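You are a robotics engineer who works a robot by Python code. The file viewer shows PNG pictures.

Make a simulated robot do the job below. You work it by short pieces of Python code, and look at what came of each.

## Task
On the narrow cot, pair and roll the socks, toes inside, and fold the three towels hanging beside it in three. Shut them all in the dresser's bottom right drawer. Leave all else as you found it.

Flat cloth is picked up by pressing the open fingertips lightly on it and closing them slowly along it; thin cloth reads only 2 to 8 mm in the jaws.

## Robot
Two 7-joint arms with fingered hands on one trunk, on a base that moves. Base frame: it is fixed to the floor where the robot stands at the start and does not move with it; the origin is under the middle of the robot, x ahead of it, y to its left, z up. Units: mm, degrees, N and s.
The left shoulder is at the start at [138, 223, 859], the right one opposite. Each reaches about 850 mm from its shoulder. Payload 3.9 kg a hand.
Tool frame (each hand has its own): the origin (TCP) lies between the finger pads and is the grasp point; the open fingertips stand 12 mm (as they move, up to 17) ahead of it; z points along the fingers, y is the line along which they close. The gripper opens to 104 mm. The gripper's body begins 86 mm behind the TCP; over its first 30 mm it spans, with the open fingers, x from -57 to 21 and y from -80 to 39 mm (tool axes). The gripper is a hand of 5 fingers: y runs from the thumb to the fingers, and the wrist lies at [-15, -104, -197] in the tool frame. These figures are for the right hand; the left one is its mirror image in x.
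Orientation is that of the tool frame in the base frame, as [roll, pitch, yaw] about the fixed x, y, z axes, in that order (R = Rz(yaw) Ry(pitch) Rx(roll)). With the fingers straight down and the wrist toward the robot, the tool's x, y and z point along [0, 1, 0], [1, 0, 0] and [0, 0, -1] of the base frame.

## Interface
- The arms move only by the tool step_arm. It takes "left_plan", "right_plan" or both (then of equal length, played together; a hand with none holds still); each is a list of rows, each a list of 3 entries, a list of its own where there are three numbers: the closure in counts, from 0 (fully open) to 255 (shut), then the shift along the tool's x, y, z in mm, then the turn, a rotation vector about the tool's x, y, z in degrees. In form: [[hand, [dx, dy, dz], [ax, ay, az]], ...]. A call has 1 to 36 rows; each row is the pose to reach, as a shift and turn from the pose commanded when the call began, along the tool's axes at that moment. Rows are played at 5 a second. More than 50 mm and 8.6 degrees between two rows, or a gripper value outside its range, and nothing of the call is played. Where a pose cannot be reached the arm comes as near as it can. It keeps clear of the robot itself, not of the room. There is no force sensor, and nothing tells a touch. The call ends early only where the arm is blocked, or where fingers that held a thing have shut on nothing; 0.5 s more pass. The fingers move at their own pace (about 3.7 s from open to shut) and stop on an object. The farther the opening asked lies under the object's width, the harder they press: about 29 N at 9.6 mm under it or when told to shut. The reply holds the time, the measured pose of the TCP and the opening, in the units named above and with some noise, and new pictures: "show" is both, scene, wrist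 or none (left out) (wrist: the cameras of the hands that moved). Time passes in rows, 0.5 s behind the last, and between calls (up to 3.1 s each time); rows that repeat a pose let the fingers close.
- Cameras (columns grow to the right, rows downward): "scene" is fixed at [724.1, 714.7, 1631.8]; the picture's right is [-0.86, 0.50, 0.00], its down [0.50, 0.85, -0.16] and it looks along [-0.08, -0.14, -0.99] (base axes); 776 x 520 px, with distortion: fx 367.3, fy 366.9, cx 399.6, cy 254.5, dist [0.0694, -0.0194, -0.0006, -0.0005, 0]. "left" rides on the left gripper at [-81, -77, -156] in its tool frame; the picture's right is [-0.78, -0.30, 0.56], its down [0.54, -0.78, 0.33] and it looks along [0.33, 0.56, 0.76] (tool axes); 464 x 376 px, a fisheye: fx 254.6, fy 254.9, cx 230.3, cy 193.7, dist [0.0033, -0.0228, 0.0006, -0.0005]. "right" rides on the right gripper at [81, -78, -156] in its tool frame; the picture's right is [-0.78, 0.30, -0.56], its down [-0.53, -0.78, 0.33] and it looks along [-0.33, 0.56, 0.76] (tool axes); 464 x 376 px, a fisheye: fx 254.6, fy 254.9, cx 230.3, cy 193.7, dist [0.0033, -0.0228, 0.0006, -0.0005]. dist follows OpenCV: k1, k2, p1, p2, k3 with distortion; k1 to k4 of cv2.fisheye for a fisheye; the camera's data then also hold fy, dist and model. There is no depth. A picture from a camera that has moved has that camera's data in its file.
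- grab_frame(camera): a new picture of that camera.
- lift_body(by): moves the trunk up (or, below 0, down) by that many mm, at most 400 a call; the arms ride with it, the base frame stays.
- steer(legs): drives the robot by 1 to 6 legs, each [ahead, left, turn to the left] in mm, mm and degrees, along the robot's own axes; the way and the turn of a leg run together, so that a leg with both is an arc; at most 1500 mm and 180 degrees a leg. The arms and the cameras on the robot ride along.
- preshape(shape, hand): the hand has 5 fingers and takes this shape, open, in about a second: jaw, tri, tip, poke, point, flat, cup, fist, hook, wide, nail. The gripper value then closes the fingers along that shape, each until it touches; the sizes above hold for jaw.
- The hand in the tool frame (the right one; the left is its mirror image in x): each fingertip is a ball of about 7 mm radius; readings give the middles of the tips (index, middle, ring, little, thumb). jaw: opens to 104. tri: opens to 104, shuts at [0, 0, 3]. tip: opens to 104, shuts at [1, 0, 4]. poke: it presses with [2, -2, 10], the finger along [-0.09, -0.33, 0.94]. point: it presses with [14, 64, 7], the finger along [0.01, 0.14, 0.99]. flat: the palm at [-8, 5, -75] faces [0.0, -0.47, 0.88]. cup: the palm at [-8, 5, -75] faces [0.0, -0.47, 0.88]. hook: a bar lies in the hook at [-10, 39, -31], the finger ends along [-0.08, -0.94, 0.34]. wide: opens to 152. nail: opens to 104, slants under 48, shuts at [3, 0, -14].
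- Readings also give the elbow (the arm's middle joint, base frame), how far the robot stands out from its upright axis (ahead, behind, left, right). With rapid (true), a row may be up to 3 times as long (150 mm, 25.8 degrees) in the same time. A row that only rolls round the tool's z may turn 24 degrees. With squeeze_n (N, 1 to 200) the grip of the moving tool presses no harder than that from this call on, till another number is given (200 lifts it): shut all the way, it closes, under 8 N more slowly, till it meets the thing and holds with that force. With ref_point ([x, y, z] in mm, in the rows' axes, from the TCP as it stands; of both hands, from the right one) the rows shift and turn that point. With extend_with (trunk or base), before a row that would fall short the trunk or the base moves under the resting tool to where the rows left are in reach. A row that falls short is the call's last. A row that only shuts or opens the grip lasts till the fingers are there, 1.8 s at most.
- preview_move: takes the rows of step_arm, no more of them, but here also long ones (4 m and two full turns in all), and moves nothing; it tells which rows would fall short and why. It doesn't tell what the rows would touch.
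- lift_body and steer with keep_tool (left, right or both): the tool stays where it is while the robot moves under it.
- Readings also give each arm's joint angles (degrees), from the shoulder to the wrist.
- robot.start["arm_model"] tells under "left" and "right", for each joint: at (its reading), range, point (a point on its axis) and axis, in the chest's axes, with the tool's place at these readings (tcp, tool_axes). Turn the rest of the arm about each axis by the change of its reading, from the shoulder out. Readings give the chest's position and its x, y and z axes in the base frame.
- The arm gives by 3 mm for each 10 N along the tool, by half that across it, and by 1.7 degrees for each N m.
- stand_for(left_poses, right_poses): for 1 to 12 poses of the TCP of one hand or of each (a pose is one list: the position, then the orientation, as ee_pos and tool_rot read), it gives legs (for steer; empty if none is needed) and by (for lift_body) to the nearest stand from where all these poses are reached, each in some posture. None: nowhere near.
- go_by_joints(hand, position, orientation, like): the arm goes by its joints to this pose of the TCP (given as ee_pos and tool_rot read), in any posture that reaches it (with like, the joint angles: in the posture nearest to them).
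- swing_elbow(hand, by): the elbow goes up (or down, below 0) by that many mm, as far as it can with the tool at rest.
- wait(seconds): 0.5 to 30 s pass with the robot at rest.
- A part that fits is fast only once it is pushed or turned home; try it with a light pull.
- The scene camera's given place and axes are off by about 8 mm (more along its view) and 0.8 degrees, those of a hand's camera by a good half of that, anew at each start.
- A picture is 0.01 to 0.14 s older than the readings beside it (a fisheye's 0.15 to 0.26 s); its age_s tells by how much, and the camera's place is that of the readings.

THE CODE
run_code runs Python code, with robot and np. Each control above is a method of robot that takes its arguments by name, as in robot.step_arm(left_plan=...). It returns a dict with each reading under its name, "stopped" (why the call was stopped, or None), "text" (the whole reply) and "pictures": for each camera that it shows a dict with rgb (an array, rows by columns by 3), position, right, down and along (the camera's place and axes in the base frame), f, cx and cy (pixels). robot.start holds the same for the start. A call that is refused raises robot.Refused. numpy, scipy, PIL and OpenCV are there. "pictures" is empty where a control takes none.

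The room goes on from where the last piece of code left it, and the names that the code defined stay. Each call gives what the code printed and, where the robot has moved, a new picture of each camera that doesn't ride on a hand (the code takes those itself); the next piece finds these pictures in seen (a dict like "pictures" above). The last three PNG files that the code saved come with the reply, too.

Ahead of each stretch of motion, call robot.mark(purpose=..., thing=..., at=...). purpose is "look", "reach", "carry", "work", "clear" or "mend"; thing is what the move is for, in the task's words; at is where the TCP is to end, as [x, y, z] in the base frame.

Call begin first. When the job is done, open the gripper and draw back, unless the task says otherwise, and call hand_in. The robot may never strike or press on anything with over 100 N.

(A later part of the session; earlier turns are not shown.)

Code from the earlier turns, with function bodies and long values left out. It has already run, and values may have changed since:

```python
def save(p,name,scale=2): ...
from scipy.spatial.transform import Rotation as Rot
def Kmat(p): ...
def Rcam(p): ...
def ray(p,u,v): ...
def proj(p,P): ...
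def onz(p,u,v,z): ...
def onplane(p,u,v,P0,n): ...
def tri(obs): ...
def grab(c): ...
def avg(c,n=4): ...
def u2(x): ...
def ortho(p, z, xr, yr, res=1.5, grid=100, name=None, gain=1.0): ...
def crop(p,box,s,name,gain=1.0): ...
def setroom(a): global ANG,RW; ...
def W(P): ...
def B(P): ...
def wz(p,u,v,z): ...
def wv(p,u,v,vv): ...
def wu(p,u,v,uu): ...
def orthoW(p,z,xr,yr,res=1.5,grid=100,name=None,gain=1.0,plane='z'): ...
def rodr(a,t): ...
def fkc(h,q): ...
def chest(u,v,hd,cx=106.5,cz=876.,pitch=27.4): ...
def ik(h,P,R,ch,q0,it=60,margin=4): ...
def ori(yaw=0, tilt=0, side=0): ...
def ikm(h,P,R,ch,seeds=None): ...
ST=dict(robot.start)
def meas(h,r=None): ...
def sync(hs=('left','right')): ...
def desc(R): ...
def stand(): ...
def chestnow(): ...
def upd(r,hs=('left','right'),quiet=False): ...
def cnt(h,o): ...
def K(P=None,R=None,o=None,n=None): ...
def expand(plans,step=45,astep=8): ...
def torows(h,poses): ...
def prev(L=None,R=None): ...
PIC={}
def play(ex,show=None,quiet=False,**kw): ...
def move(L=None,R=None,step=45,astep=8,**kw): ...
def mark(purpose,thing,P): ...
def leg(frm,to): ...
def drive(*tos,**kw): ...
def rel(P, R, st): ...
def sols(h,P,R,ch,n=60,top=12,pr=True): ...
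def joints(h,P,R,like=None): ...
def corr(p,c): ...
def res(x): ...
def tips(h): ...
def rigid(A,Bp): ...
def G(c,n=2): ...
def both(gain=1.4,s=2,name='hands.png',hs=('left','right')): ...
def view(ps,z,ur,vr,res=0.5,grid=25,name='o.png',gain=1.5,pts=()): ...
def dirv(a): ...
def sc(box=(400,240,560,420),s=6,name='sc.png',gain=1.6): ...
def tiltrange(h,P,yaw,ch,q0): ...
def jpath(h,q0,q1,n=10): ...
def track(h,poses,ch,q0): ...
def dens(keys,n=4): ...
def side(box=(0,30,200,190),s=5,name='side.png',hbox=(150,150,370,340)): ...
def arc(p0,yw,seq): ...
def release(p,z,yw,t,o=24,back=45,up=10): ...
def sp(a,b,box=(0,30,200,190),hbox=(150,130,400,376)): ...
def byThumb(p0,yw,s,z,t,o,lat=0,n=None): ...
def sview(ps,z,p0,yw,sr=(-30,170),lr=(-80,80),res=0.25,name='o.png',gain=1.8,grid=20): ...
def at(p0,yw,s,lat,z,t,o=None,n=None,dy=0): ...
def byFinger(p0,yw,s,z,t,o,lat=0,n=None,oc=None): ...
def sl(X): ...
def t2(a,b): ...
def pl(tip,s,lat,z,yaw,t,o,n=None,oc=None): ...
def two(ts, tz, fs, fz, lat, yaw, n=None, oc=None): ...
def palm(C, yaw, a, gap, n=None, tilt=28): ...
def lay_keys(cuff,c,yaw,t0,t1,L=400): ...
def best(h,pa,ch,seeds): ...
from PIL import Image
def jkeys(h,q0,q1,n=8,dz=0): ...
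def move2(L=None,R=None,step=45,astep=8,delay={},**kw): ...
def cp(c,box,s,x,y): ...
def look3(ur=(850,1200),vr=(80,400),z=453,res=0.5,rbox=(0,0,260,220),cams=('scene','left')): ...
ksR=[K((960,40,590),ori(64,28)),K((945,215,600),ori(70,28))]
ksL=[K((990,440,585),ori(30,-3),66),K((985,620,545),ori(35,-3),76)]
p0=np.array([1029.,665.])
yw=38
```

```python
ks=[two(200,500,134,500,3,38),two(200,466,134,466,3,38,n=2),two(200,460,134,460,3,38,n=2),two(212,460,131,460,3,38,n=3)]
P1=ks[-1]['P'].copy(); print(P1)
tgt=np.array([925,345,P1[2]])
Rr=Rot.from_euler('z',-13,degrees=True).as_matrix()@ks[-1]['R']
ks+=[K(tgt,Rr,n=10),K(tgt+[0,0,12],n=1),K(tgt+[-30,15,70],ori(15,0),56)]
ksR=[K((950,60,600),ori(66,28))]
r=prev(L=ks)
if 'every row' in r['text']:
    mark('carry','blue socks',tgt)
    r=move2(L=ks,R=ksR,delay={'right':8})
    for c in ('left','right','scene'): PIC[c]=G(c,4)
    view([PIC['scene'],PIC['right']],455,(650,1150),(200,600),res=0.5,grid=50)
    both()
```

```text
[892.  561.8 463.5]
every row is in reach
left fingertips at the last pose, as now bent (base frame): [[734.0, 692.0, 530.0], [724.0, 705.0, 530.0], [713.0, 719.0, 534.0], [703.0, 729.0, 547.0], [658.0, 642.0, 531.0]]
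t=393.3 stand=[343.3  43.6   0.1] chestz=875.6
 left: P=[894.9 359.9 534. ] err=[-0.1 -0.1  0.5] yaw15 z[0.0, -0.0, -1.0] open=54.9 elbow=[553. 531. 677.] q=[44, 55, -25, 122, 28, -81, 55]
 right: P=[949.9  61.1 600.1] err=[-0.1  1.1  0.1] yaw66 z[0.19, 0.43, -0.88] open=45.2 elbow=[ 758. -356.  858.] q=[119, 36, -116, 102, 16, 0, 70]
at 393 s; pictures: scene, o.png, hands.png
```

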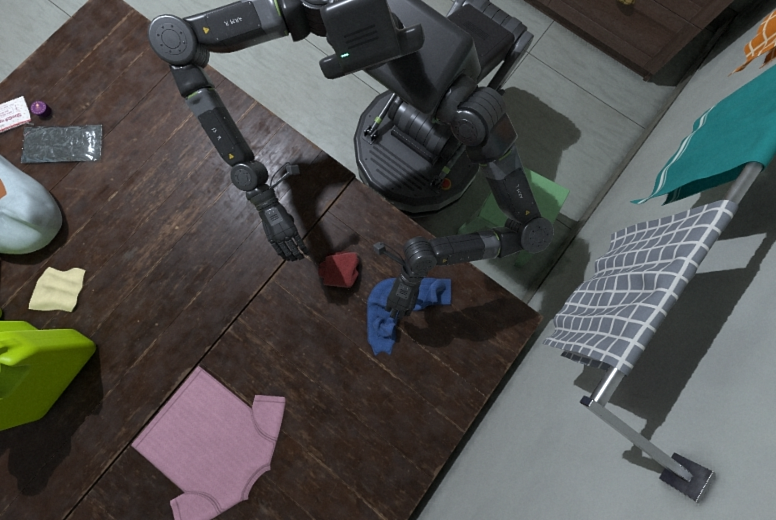

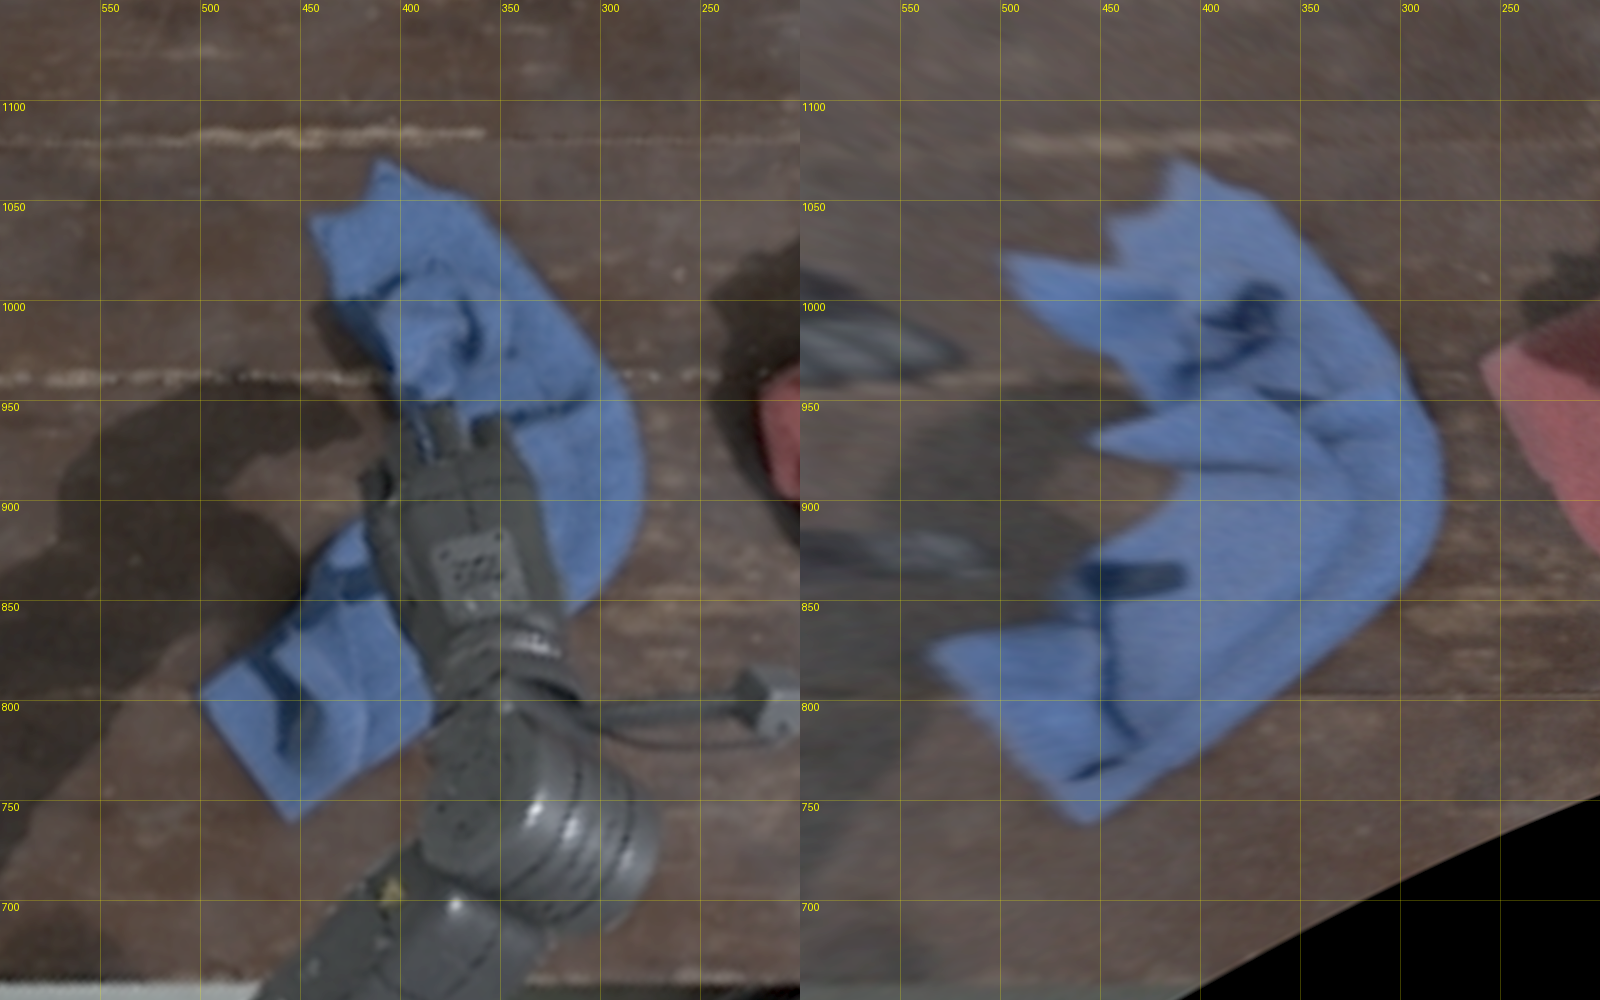

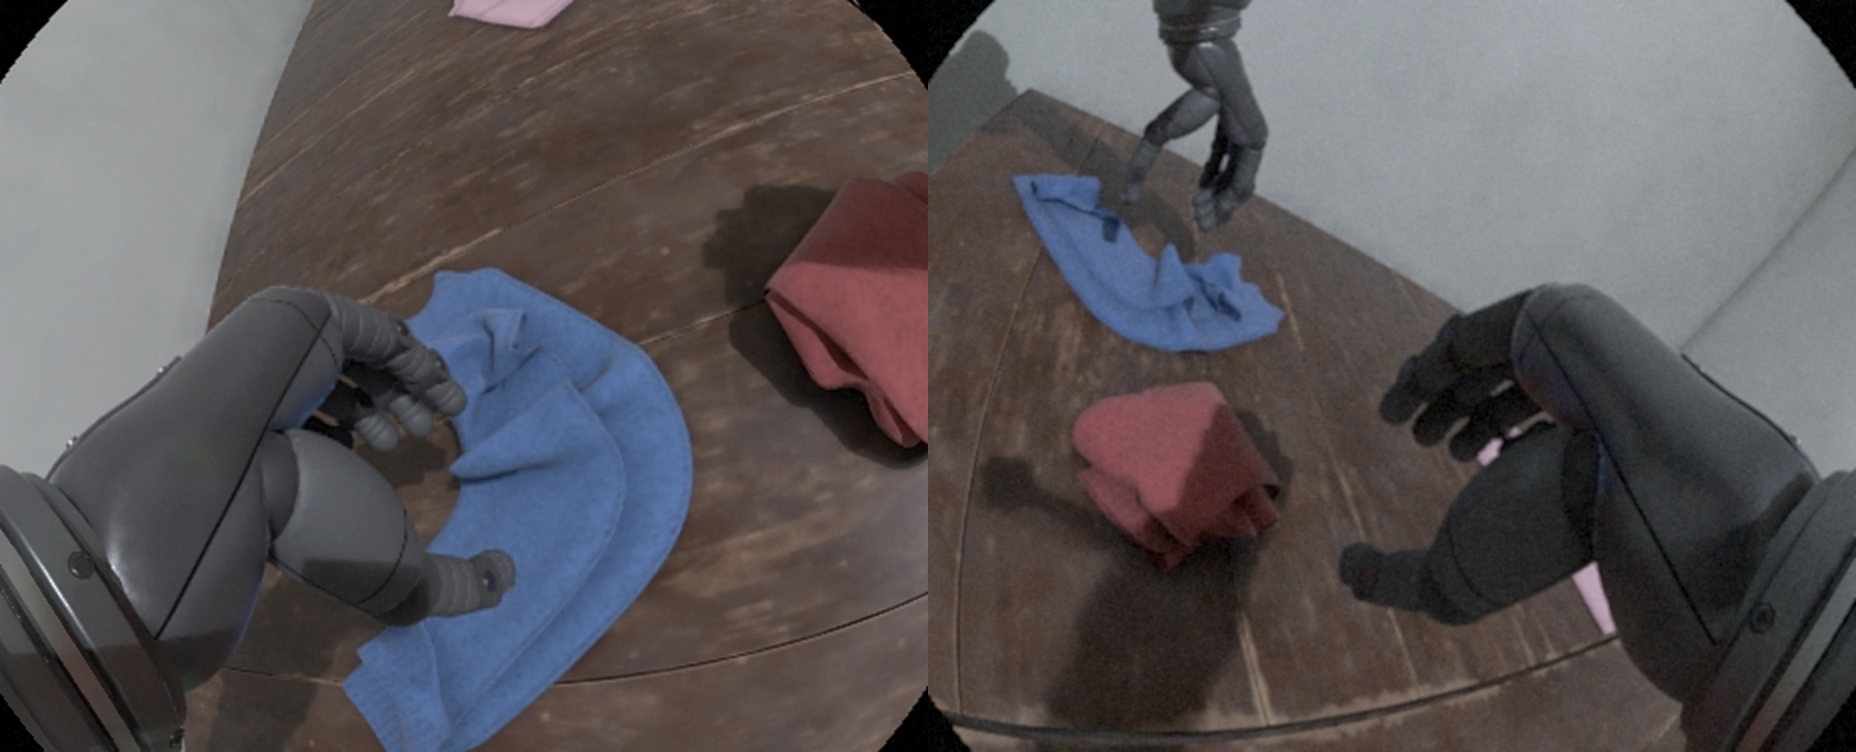

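```python
mark('reach','upper blue sock',(800,445,520))
r=move(L=[K((800,445,525),ori(-50,0),50)])
for c in ('left','right','scene'): PIC[c]=G(c,6)
view([PIC['left'],PIC['right']],458,(700,920),(330,550),res=0.25,grid=25)
crop(PIC['left'],(130,130,400,376),4,'a.png',1.3)
crop(PIC['right'],(20,60,140,160),9,'b.png',1.3)
```

```text
t=395.6 stand=[343.3  43.6   0.1] chestz=875.6
 left: P=[800.2 444.6 524.9] err=[ 0.2 -0.4 -0.1] yaw-50 z[0.01, -0.0, -1.0] open=50.8 elbow=[496. 593. 893.] q=[29, 98, -35, 110, 127, -29, -64]
at 396 s; pictures: scene, o.png, a.png, b.png
```

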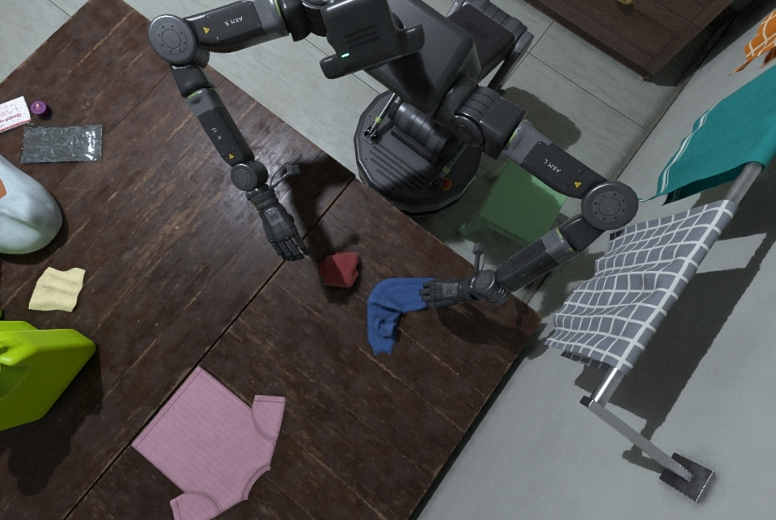

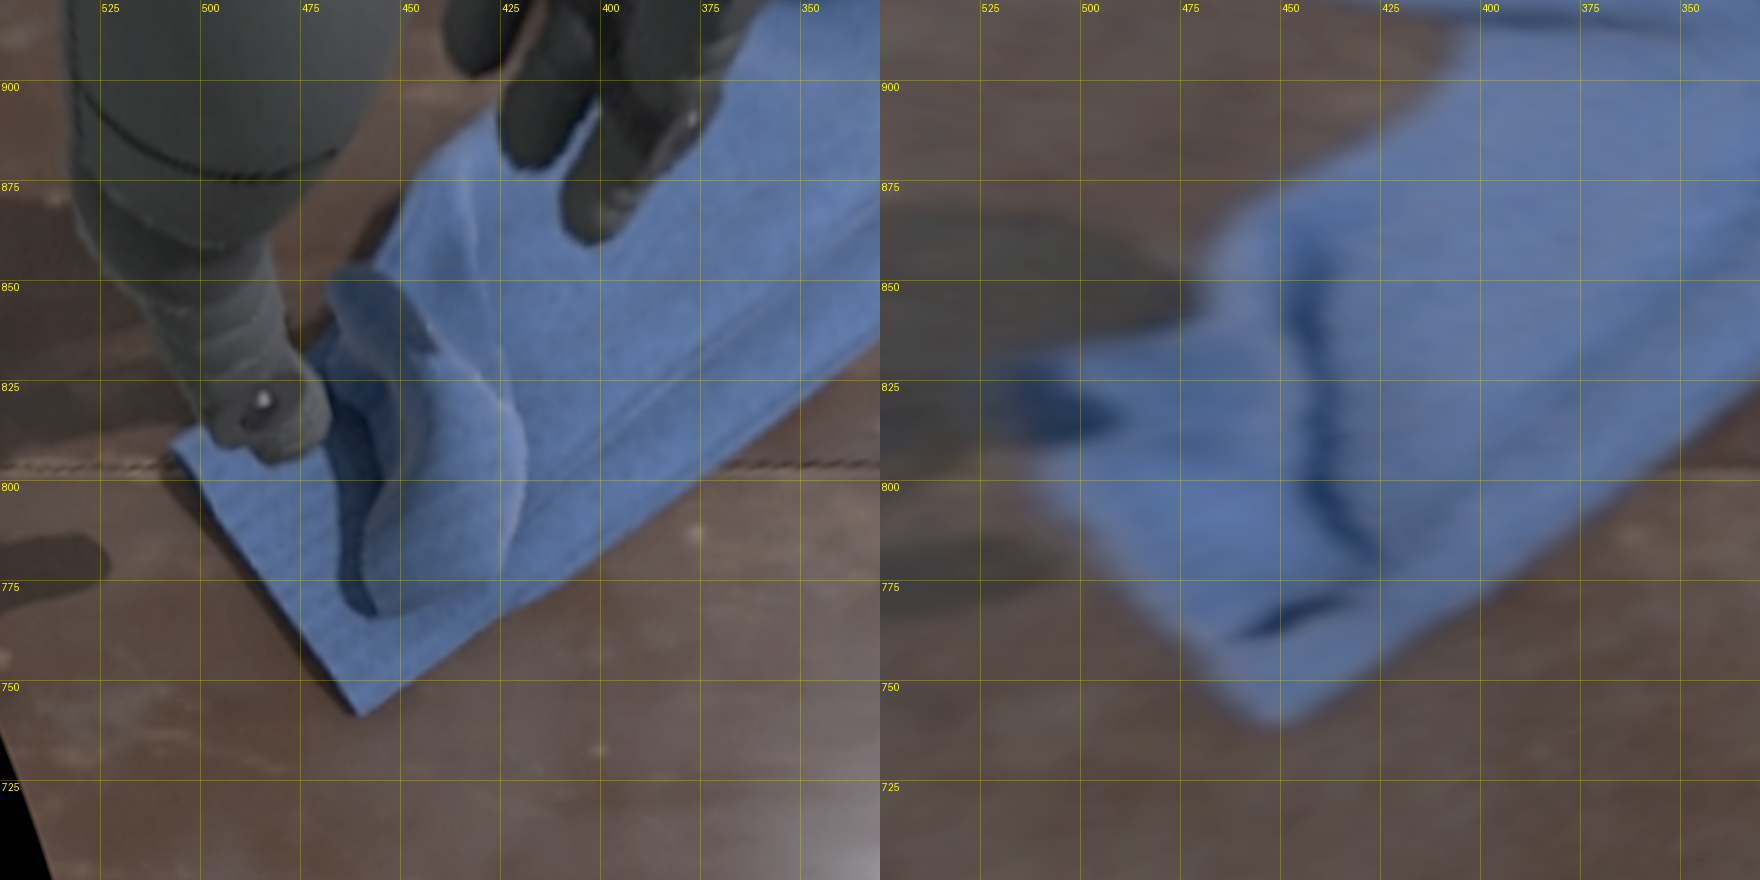

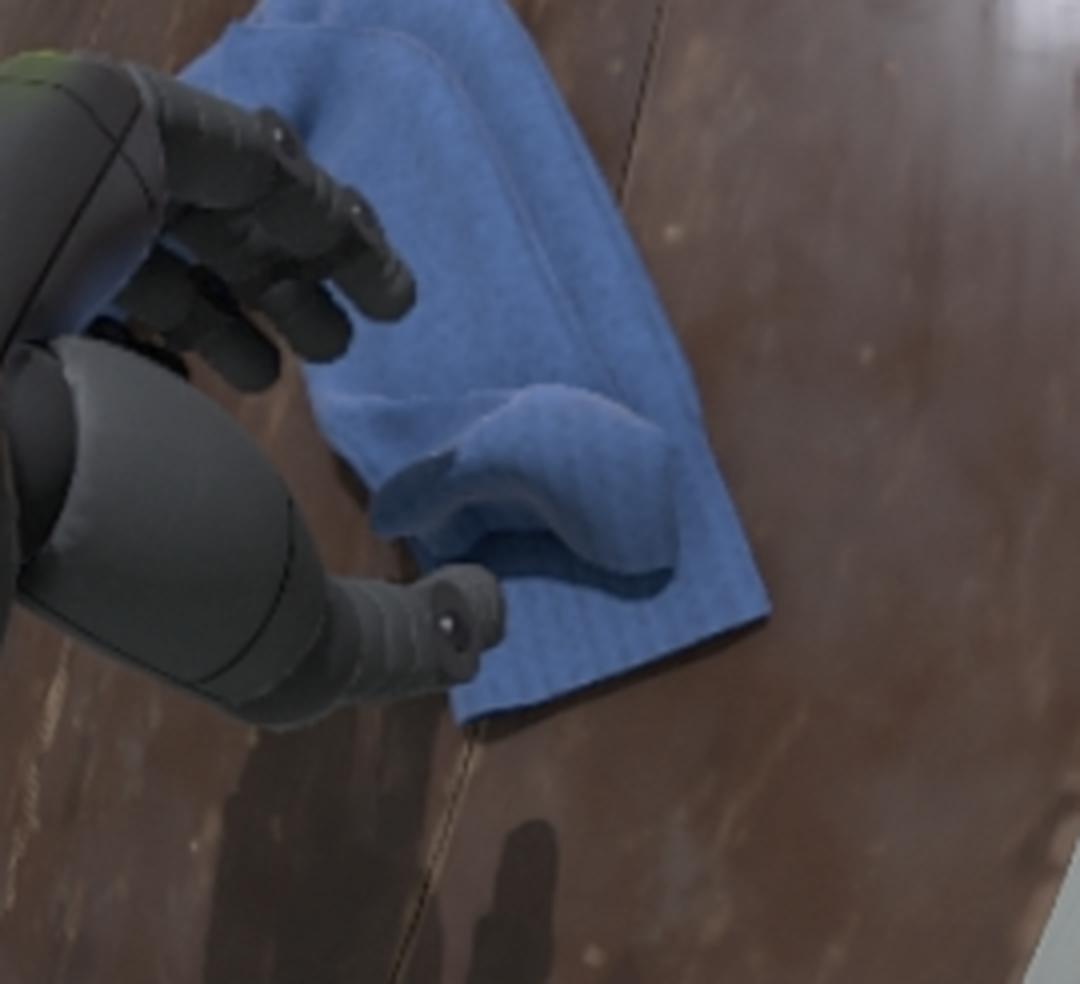

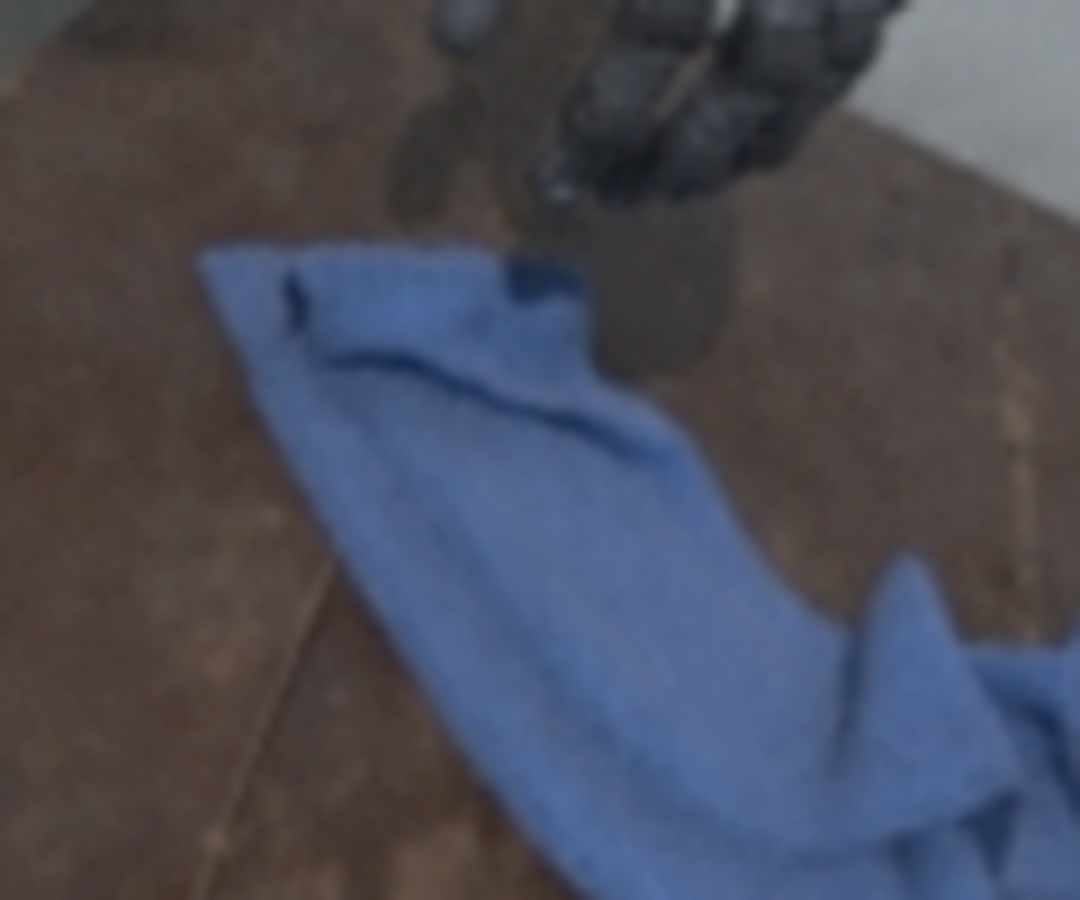

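```python
for lp,rp in [((500,495),(430,245)),((385,520),(585,275)),((640,572),(300,268))]:
    X,e=tri([cp('left',(130,130),4,*lp),cp('right',(20,60),9,*rp)]); print(W(X).round(),e)
before=PIC['scene']['rgb'].copy()
mark('mend','left elbow',(800,445,525))
r=robot.swing_elbow(hand='left',by=-220); upd(r,['left'])
```

```text
[795. 448. 485.] [4.7, 4.7]
[828. 462. 484.] [0.7, 0.7]
[767. 457. 463.] [4.5, 4.5]
t=399.9 stand=[343.3  43.6   0.1] chestz=873.9
 left: P=[800.  444.7 524.7] err=[ 0.  -0.3 -0.3] yaw-50 z[0.0, -0.0, -1.0] open=50.8 elbow=[465. 594. 835.] q=[139, 97, -135, 110, 110, -41, -52]
at 400 s; pictures: scene
```

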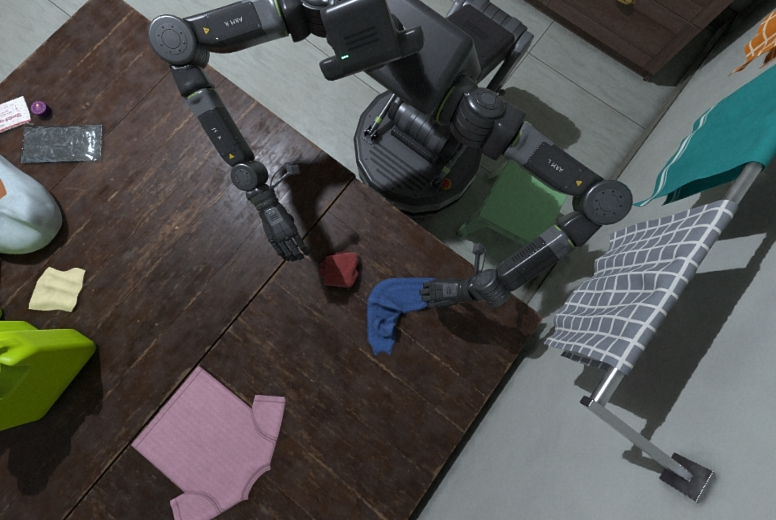

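```python
q0=ST['left_joint angles']; ch=chestnow()
Pt=(870,430,560); Rt=ori(-38,12)
S=sols('left',Pt,Rt,ch,n=60,top=10)
qt,e_,pts=ik('left',Pt,Rt,ch,[55,42,-30,108,50,-65,0],it=120); print(qt.round(),e_,pts[3].round()); jpath('left',q0,qt)
```

```text
36 [62, 91, -59, 107, 123, -24, -51] elbow [497. 594. 854.]
36 [18, 54, 17, 107, 85, -64, -37] elbow [470. 534. 667.]
36 [13, 64, 14, 107, 92, -53, -37] elbow [465. 562. 715.]
36 [16, 57, 16, 107, 87, -60, -37] elbow [467. 545. 684.]
36 [15, 60, 15, 107, 89, -56, -37] elbow [466. 553. 698.]
36 [56, 91, -53, 107, 124, -24, -51] elbow [497. 594. 855.]
36 [0, 107, -11, 107, -2, 15, 83] elbow [542. 581. 928.]
36 [-24, 88, 29, 107, 118, -27, -47] elbow [491. 594. 841.]
36 [89, 91, -85, 107, 122, -25, -50] elbow [496. 594. 852.]
36 [21, 49, 20, 107, 81, -69, -38] elbow [476. 517. 645.]
[  4.  77.  10. 107. 104. -38. -40.] 0.052664845569635216 [474. 587. 787.]
0.0 tcp [798. 443. 527.] elbow [466. 593. 835.] wrist [742. 533. 724.]
0.1 tcp [810. 449. 538.] elbow [475. 594. 845.] wrist [751. 532. 737.]
0.2 tcp [823. 446. 546.] elbow [486. 594. 851.] wrist [762. 527. 746.]
0.3 tcp [836. 438. 552.] elbow [497. 594. 851.] wrist [773. 519. 751.]
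0.4 tcp [848. 425. 555.] elbow [507. 593. 847.] wrist [782. 510. 752.]
0.5 tcp [858. 413. 557.] elbow [514. 592. 838.] wrist [789. 502. 750.]
0.6 tcp [866. 402. 557.] elbow [516. 591. 827.] wrist [793. 498. 746.]
0.7 tcp [871. 396. 558.] elbow [513. 590. 814.] wrist [793. 497. 741.]
0.8 tcp [874. 398. 558.] elbow [505. 589. 802.] wrist [788. 503. 736.]
0.9 tcp [874. 409. 558.] elbow [492. 588. 792.] wrist [779. 514. 733.]
1.0 tcp [870. 430. 560.] elbow [474. 587. 787.] wrist [766. 530. 731.]
at 400 s; pictures: none, as the robot has not moved
```

```python
S=sols('left',Pt,Rt,ch,n=150,pr=False)
S2=sorted([s for s in S if s[0]>15 and s[1][1]<60],key=lambda s:s[2][3][1])
for m,q,pts in S2[:12]: print(int(m),np.round(q).astype(int).tolist(),pts[3].round())
qt,e_,pts=ik('left',Pt,Rt,ch,[32,36,15,107,66,-80,-35],it=120); print(qt.round(),e_,pts[3].round()); jpath('left',q0,qt)
```

```text
16 [126, -1, 122, 107, 118, 98, 31] [809. 279. 896.]
17 [127, 0, 123, 107, 118, 98, 31] [808. 281. 899.]
20 [131, 2, 126, 107, 114, 93, 29] [804. 296. 920.]
18 [36, 24, 33, 107, -118, 97, 133] [540. 412. 568.]
19 [34, 26, 32, 107, 64, -95, -46] [534. 419. 571.]
23 [32, 29, 30, 107, -113, 92, 136] [523. 435. 578.]
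24 [31, 30, 29, 107, -112, 90, 136] [519. 440. 581.]
29 [29, 34, 27, 107, 71, -86, -42] [507. 459. 592.]
31 [28, 37, 26, 107, 73, -83, -41] [501. 468. 599.]
32 [27, 37, 26, 107, -107, 83, 139] [500. 470. 600.]
32 [27, 37, 25, 107, -107, 82, 139] [499. 472. 601.]
34 [26, 39, 25, 107, 74, -80, -40] [495. 479. 607.]
[ 26.  39.  25. 107.  74. -81. -41.] 0.04083155017046494 [496. 477. 605.]
0.0 tcp [798. 443. 527.] elbow [466. 593. 835.] wrist [742. 533. 724.]
0.1 tcp [827. 439. 554.] elbow [497. 594. 850.] wrist [775. 515. 758.]
0.2 tcp [857. 417. 575.] elbow [531. 591. 851.] wrist [806. 485. 783.]
0.3 tcp [883. 384. 592.] elbow [562. 584. 841.] wrist [831. 451. 799.]
0.4 tcp [903. 347. 605.] elbow [588. 575. 818.] wrist [849. 420. 809.]
0.5 tcp [918. 315. 616.] elbow [604. 563. 786.] wrist [859. 400. 815.]
0.6 tcp [927. 297. 624.] elbow [609. 549. 748.] wrist [862. 395. 815.]
0.7 tcp [932. 299. 626.] elbow [601. 533. 707.] wrist [858. 407. 807.]
0.8 tcp [928. 323. 617.] elbow [579. 516. 667.] wrist [844. 437. 790.]
0.9 tcp [911. 368. 595.] elbow [543. 498. 632.] wrist [815. 480. 764.]
1.0 tcp [870. 430. 560.] elbow [496. 477. 605.] wrist [766. 530. 731.]
at 400 s; pictures: none, as the robot has not moved
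```

```python
mark('mend','left elbow',Pt)
r=joints('left',Pt,Rt,like=[30,36,22,107,70,-83,-38])
PIC['scene']=G('scene',4)
Image.fromarray(np.hstack([before[120:400,520:776],PIC['scene']['rgb'][120:400,520:776]]).astype(np.uint8)).resize((1536,840),Image.LANCZOS).save('a.png')
```

```text
t=405.4 stand=[343.3  43.6   0.1] chestz=876.1
 left: P=[869.9 430.7 559.8] err=[-0.1  0.7 -0.2] yaw-38 z[0.16, -0.13, -0.98] open=50.8 elbow=[494. 474. 605.] q=[26, 38, 25, 107, 74, -81, -41]
at 405 s; pictures: scene, a.png
```

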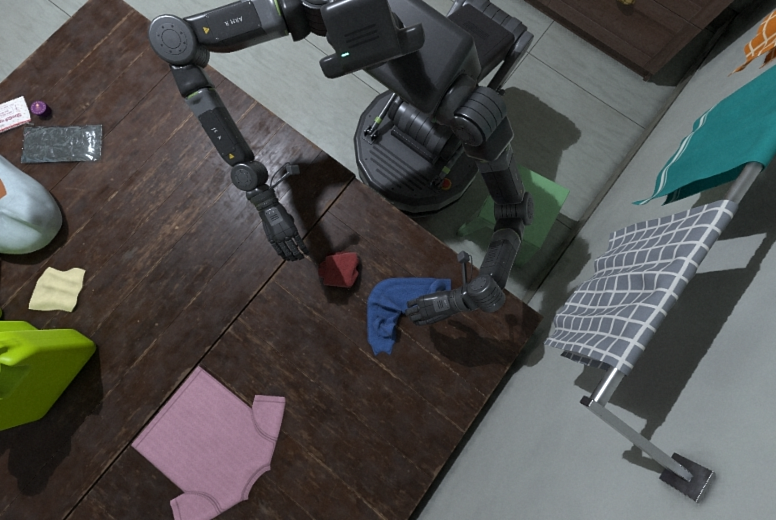

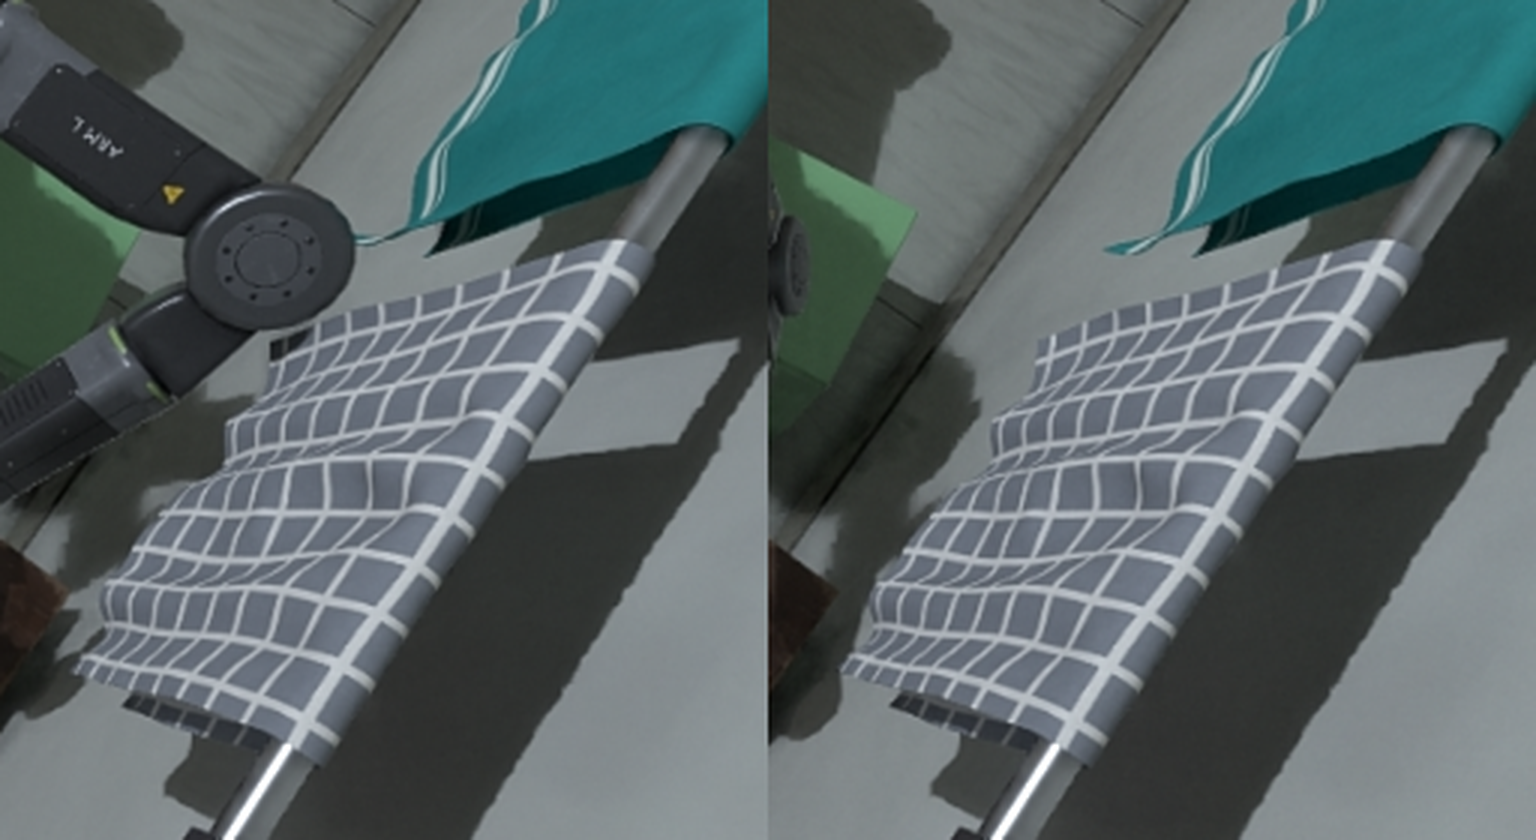

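```python
mark('reach','upper blue sock',(803,449,474))
r=drive((278,44,0))
p0=np.array([803.,447.]); yw=-48; d_=dirv(yw)
ks=[two(36,500,-24,516,0,-45,n=2),two(34,465,-22,484,0,-45,n=3),two(16,465,-20,478,0,-45,n=3),pl('c',0,0,473,-45,22,0,n=5),K(n=2)]
r=prev(L=ks)
r=move(L=ks,squeeze_n=25)
both()
```

```text
t=407.0 stand=[277.9  45.3  -0.1] chestz=876.0
 left: P=[807.7 430.4 559.5] err=[0. 0. 0.] yaw-38 z[0.16, -0.13, -0.98] open=50.8 elbow=[432. 474. 605.] q=[26, 38, 25, 107, 74, -81, -41]
 right: P=[886.8  60.6 599.7] err=[0. 0. 0.] yaw66 z[0.19, 0.42, -0.89] open=45.2 elbow=[ 694. -356.  858.] q=[119, 36, -116, 101, 15, 0, 71]
every row is in reach
left fingertips at the last pose, as now bent (base frame): [[603.0, 698.0, 482.0], [609.0, 714.0, 482.0], [615.0, 729.0, 486.0], [618.0, 743.0, 498.0], [549.0, 727.0, 458.0]]
t=410.5 stand=[277.8  45.3  -0.1] chestz=876.1
 left: P=[802.6 446.9 473.5] err=[-0.4 -0.1  0.5] yaw-45 z[0.26, -0.27, -0.93] open=0.0 elbow=[420. 447. 584.] q=[24, 32, 27, 89, 85, -78, -70]
at 413 s; pictures: scene, hands.png
```

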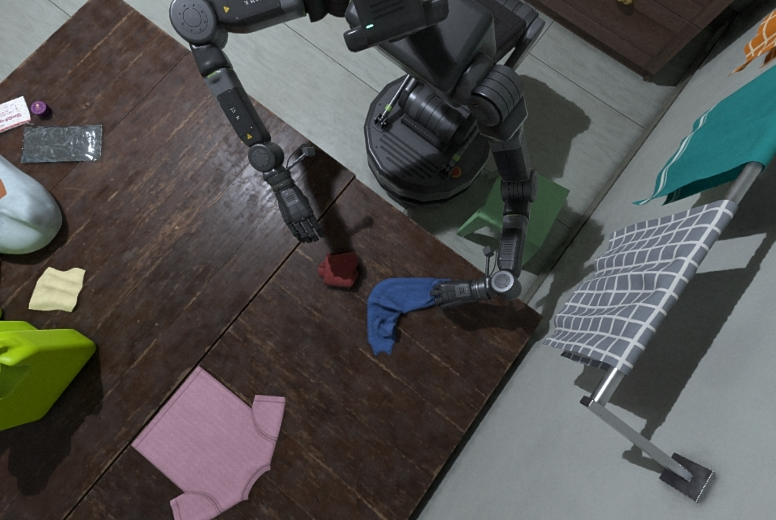

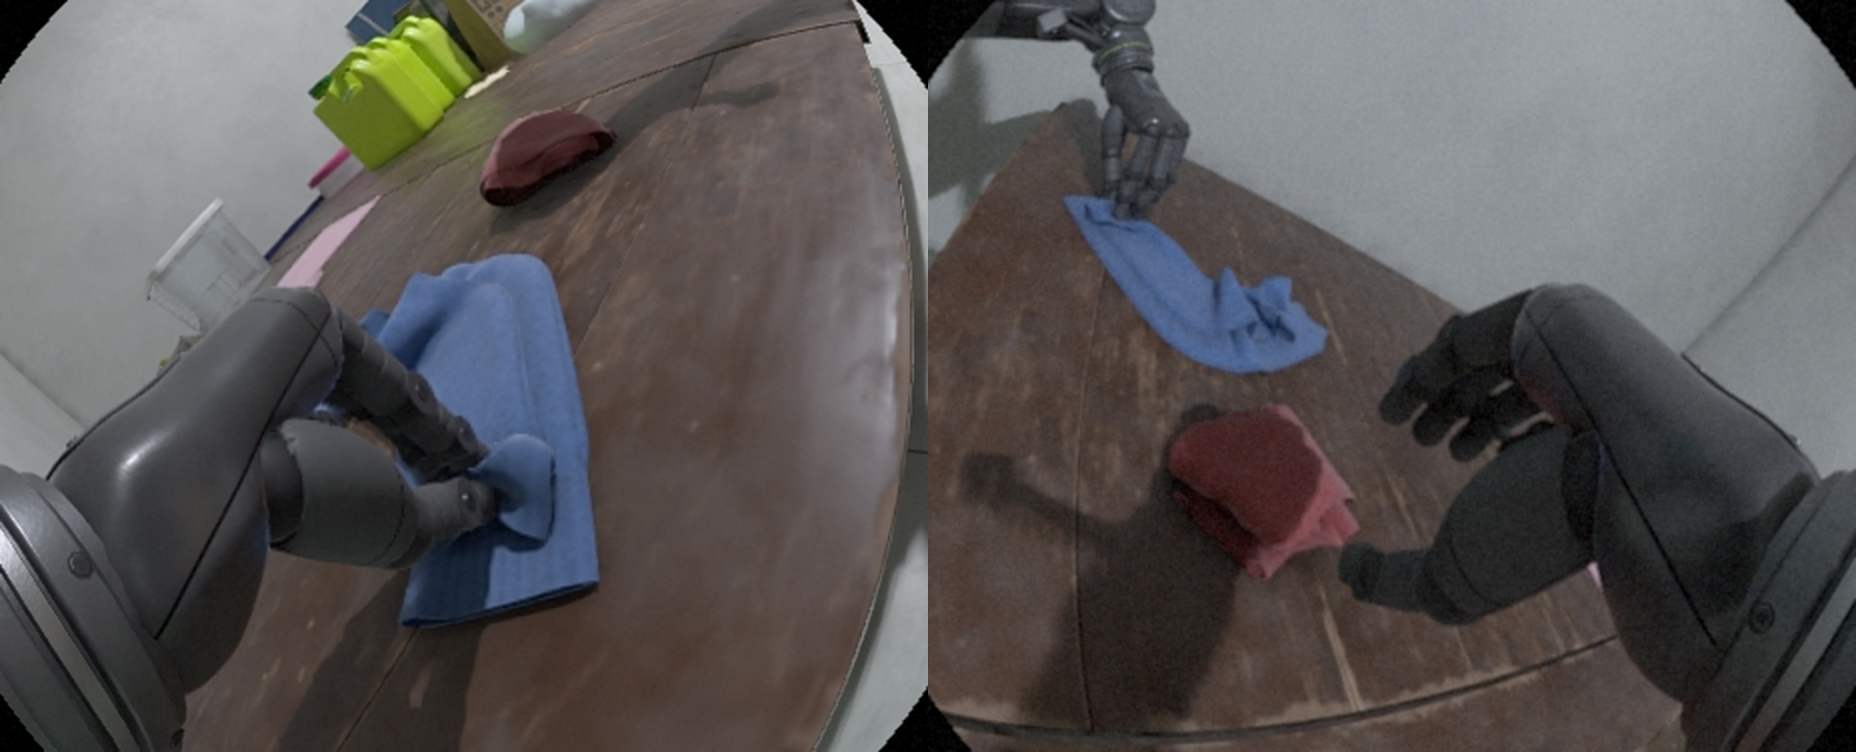

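```python
mark('carry','upper blue sock',(820,425,530))
r=move(L=[K((806,443,495),ori(-44,24),n=2),K((820,425,535),ori(-42,28),n=2)])
both()
```

```text
t=414.8 stand=[277.8  45.3  -0.1] chestz=876.6
 left: P=[819.7 425.  534.8] err=[-0.3 -0.  -0.2] yaw-42 z[0.35, -0.31, -0.88] open=0.0 elbow=[425. 439. 580.] q=[25, 30, 30, 98, 86, -77, -61]
at 417 s; pictures: scene, hands.png
```

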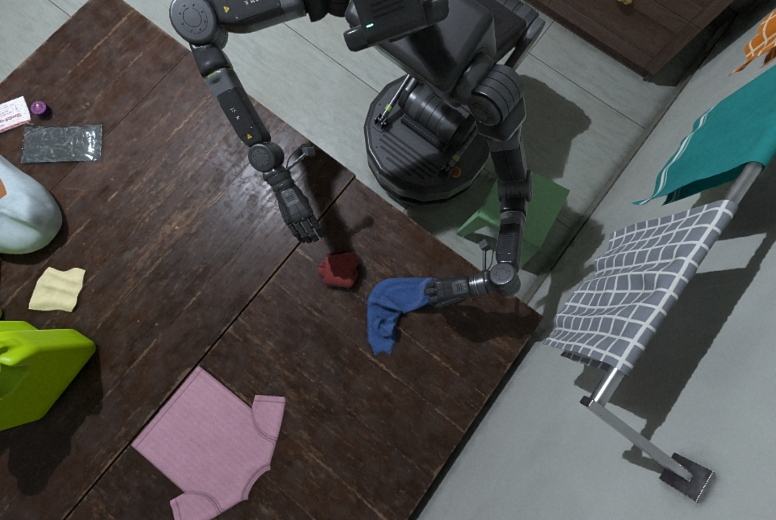

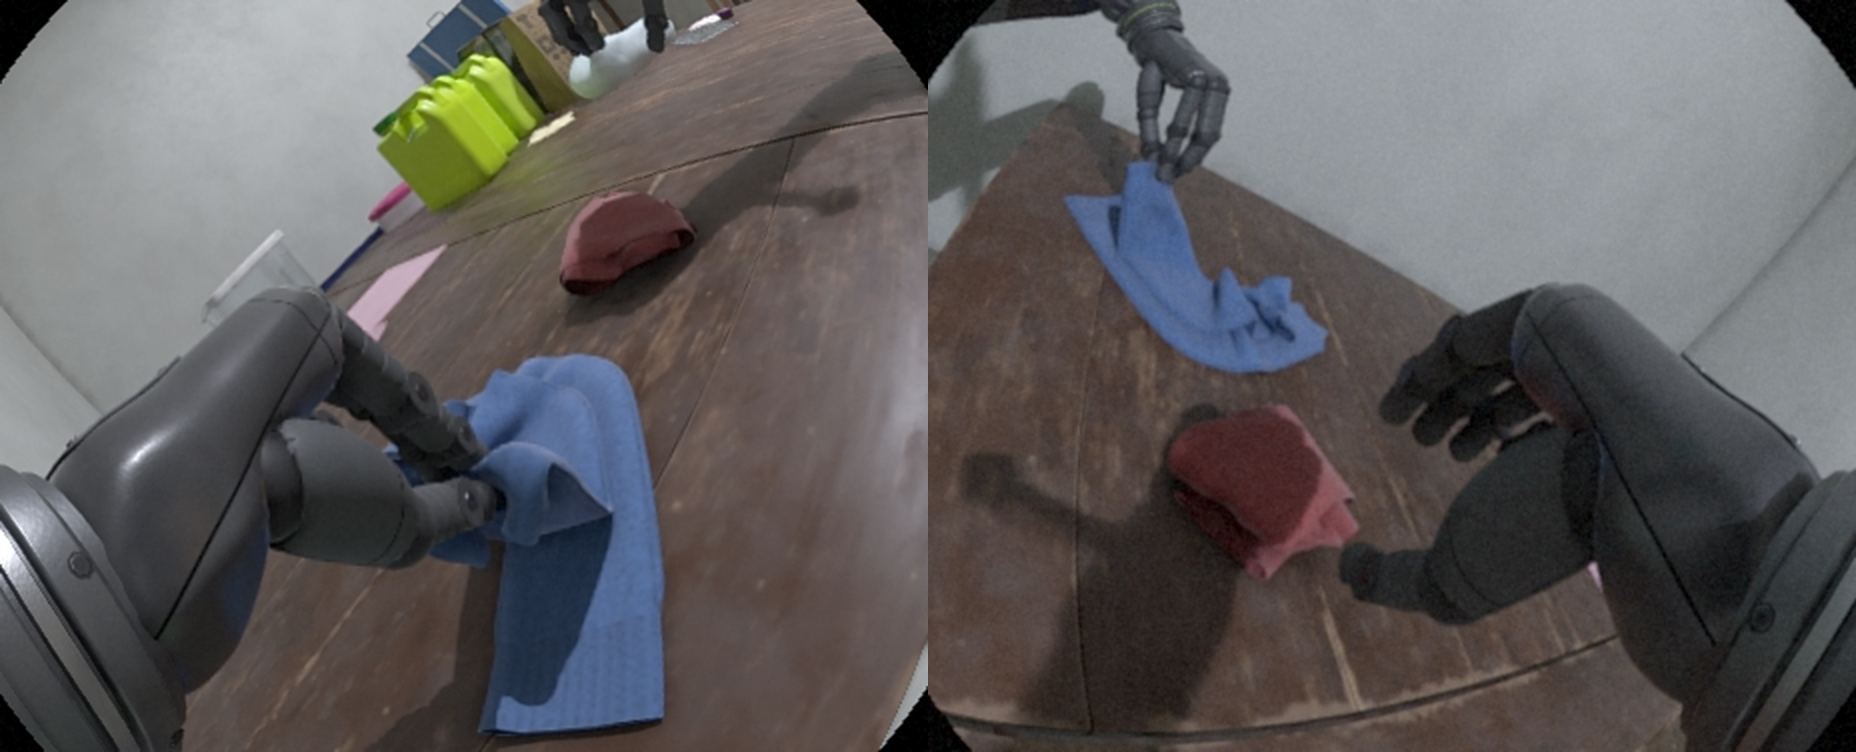

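```python
ks=[K((870,380,640),ori(-30,36)),K((930,365,760),ori(-18,45)),K((1010,385,860),ori(-6,50)),K((1075,410,910),ori(0,52))]
print(track('left',[(k['P'],k['R']) for k in ks],chestnow(),ST['left_joint angles']))
r=prev(L=ks)
if 'every row' in r['text']:
    mark('carry','upper blue sock',(1075,410,910))
    r=move(L=ks,step=35)
    for c in ('left','right','scene'): PIC[c]=G(c,4)
    view([PIC['scene'],PIC['right']],453,(650,1150),(200,600),res=0.5,grid=50)
    both()
```

```text
(0, 27, 424, [array([ 31.6,  27.1,  26.6, 112.5,  73.3, -67.3, -37.3]), array([ 47.5,  26.8,  19. , 117.4,  53.6, -64. , -14.9]), array([ 68.9,  25.4,   9.2, 106.5,  33.9, -63.7,  -4.2]), array([ 82.6,  23.5,   4.2,  90.3,  25.7, -58.4,  -4.2])])
every row is in reach
left fingertips at the last pose, as now bent (base frame): [[851.0, 779.0, 912.0], [845.0, 793.0, 911.0], [831.0, 809.0, 911.0], [818.0, 819.0, 920.0], [840.0, 780.0, 901.0]]
t=420.9 stand=[277.8  45.3  -0.1] chestz=876.3
 left: P=[1074.7  409.   910.9] err=[-0.3 -1.   0.9] yaw-0 z[0.79, -0.0, -0.62] open=0.0 elbow=[681. 391. 705.] q=[83, 22, 6, 91, 25, -60, -6]
at 425 s; pictures: scene, o.png, hands.png
```

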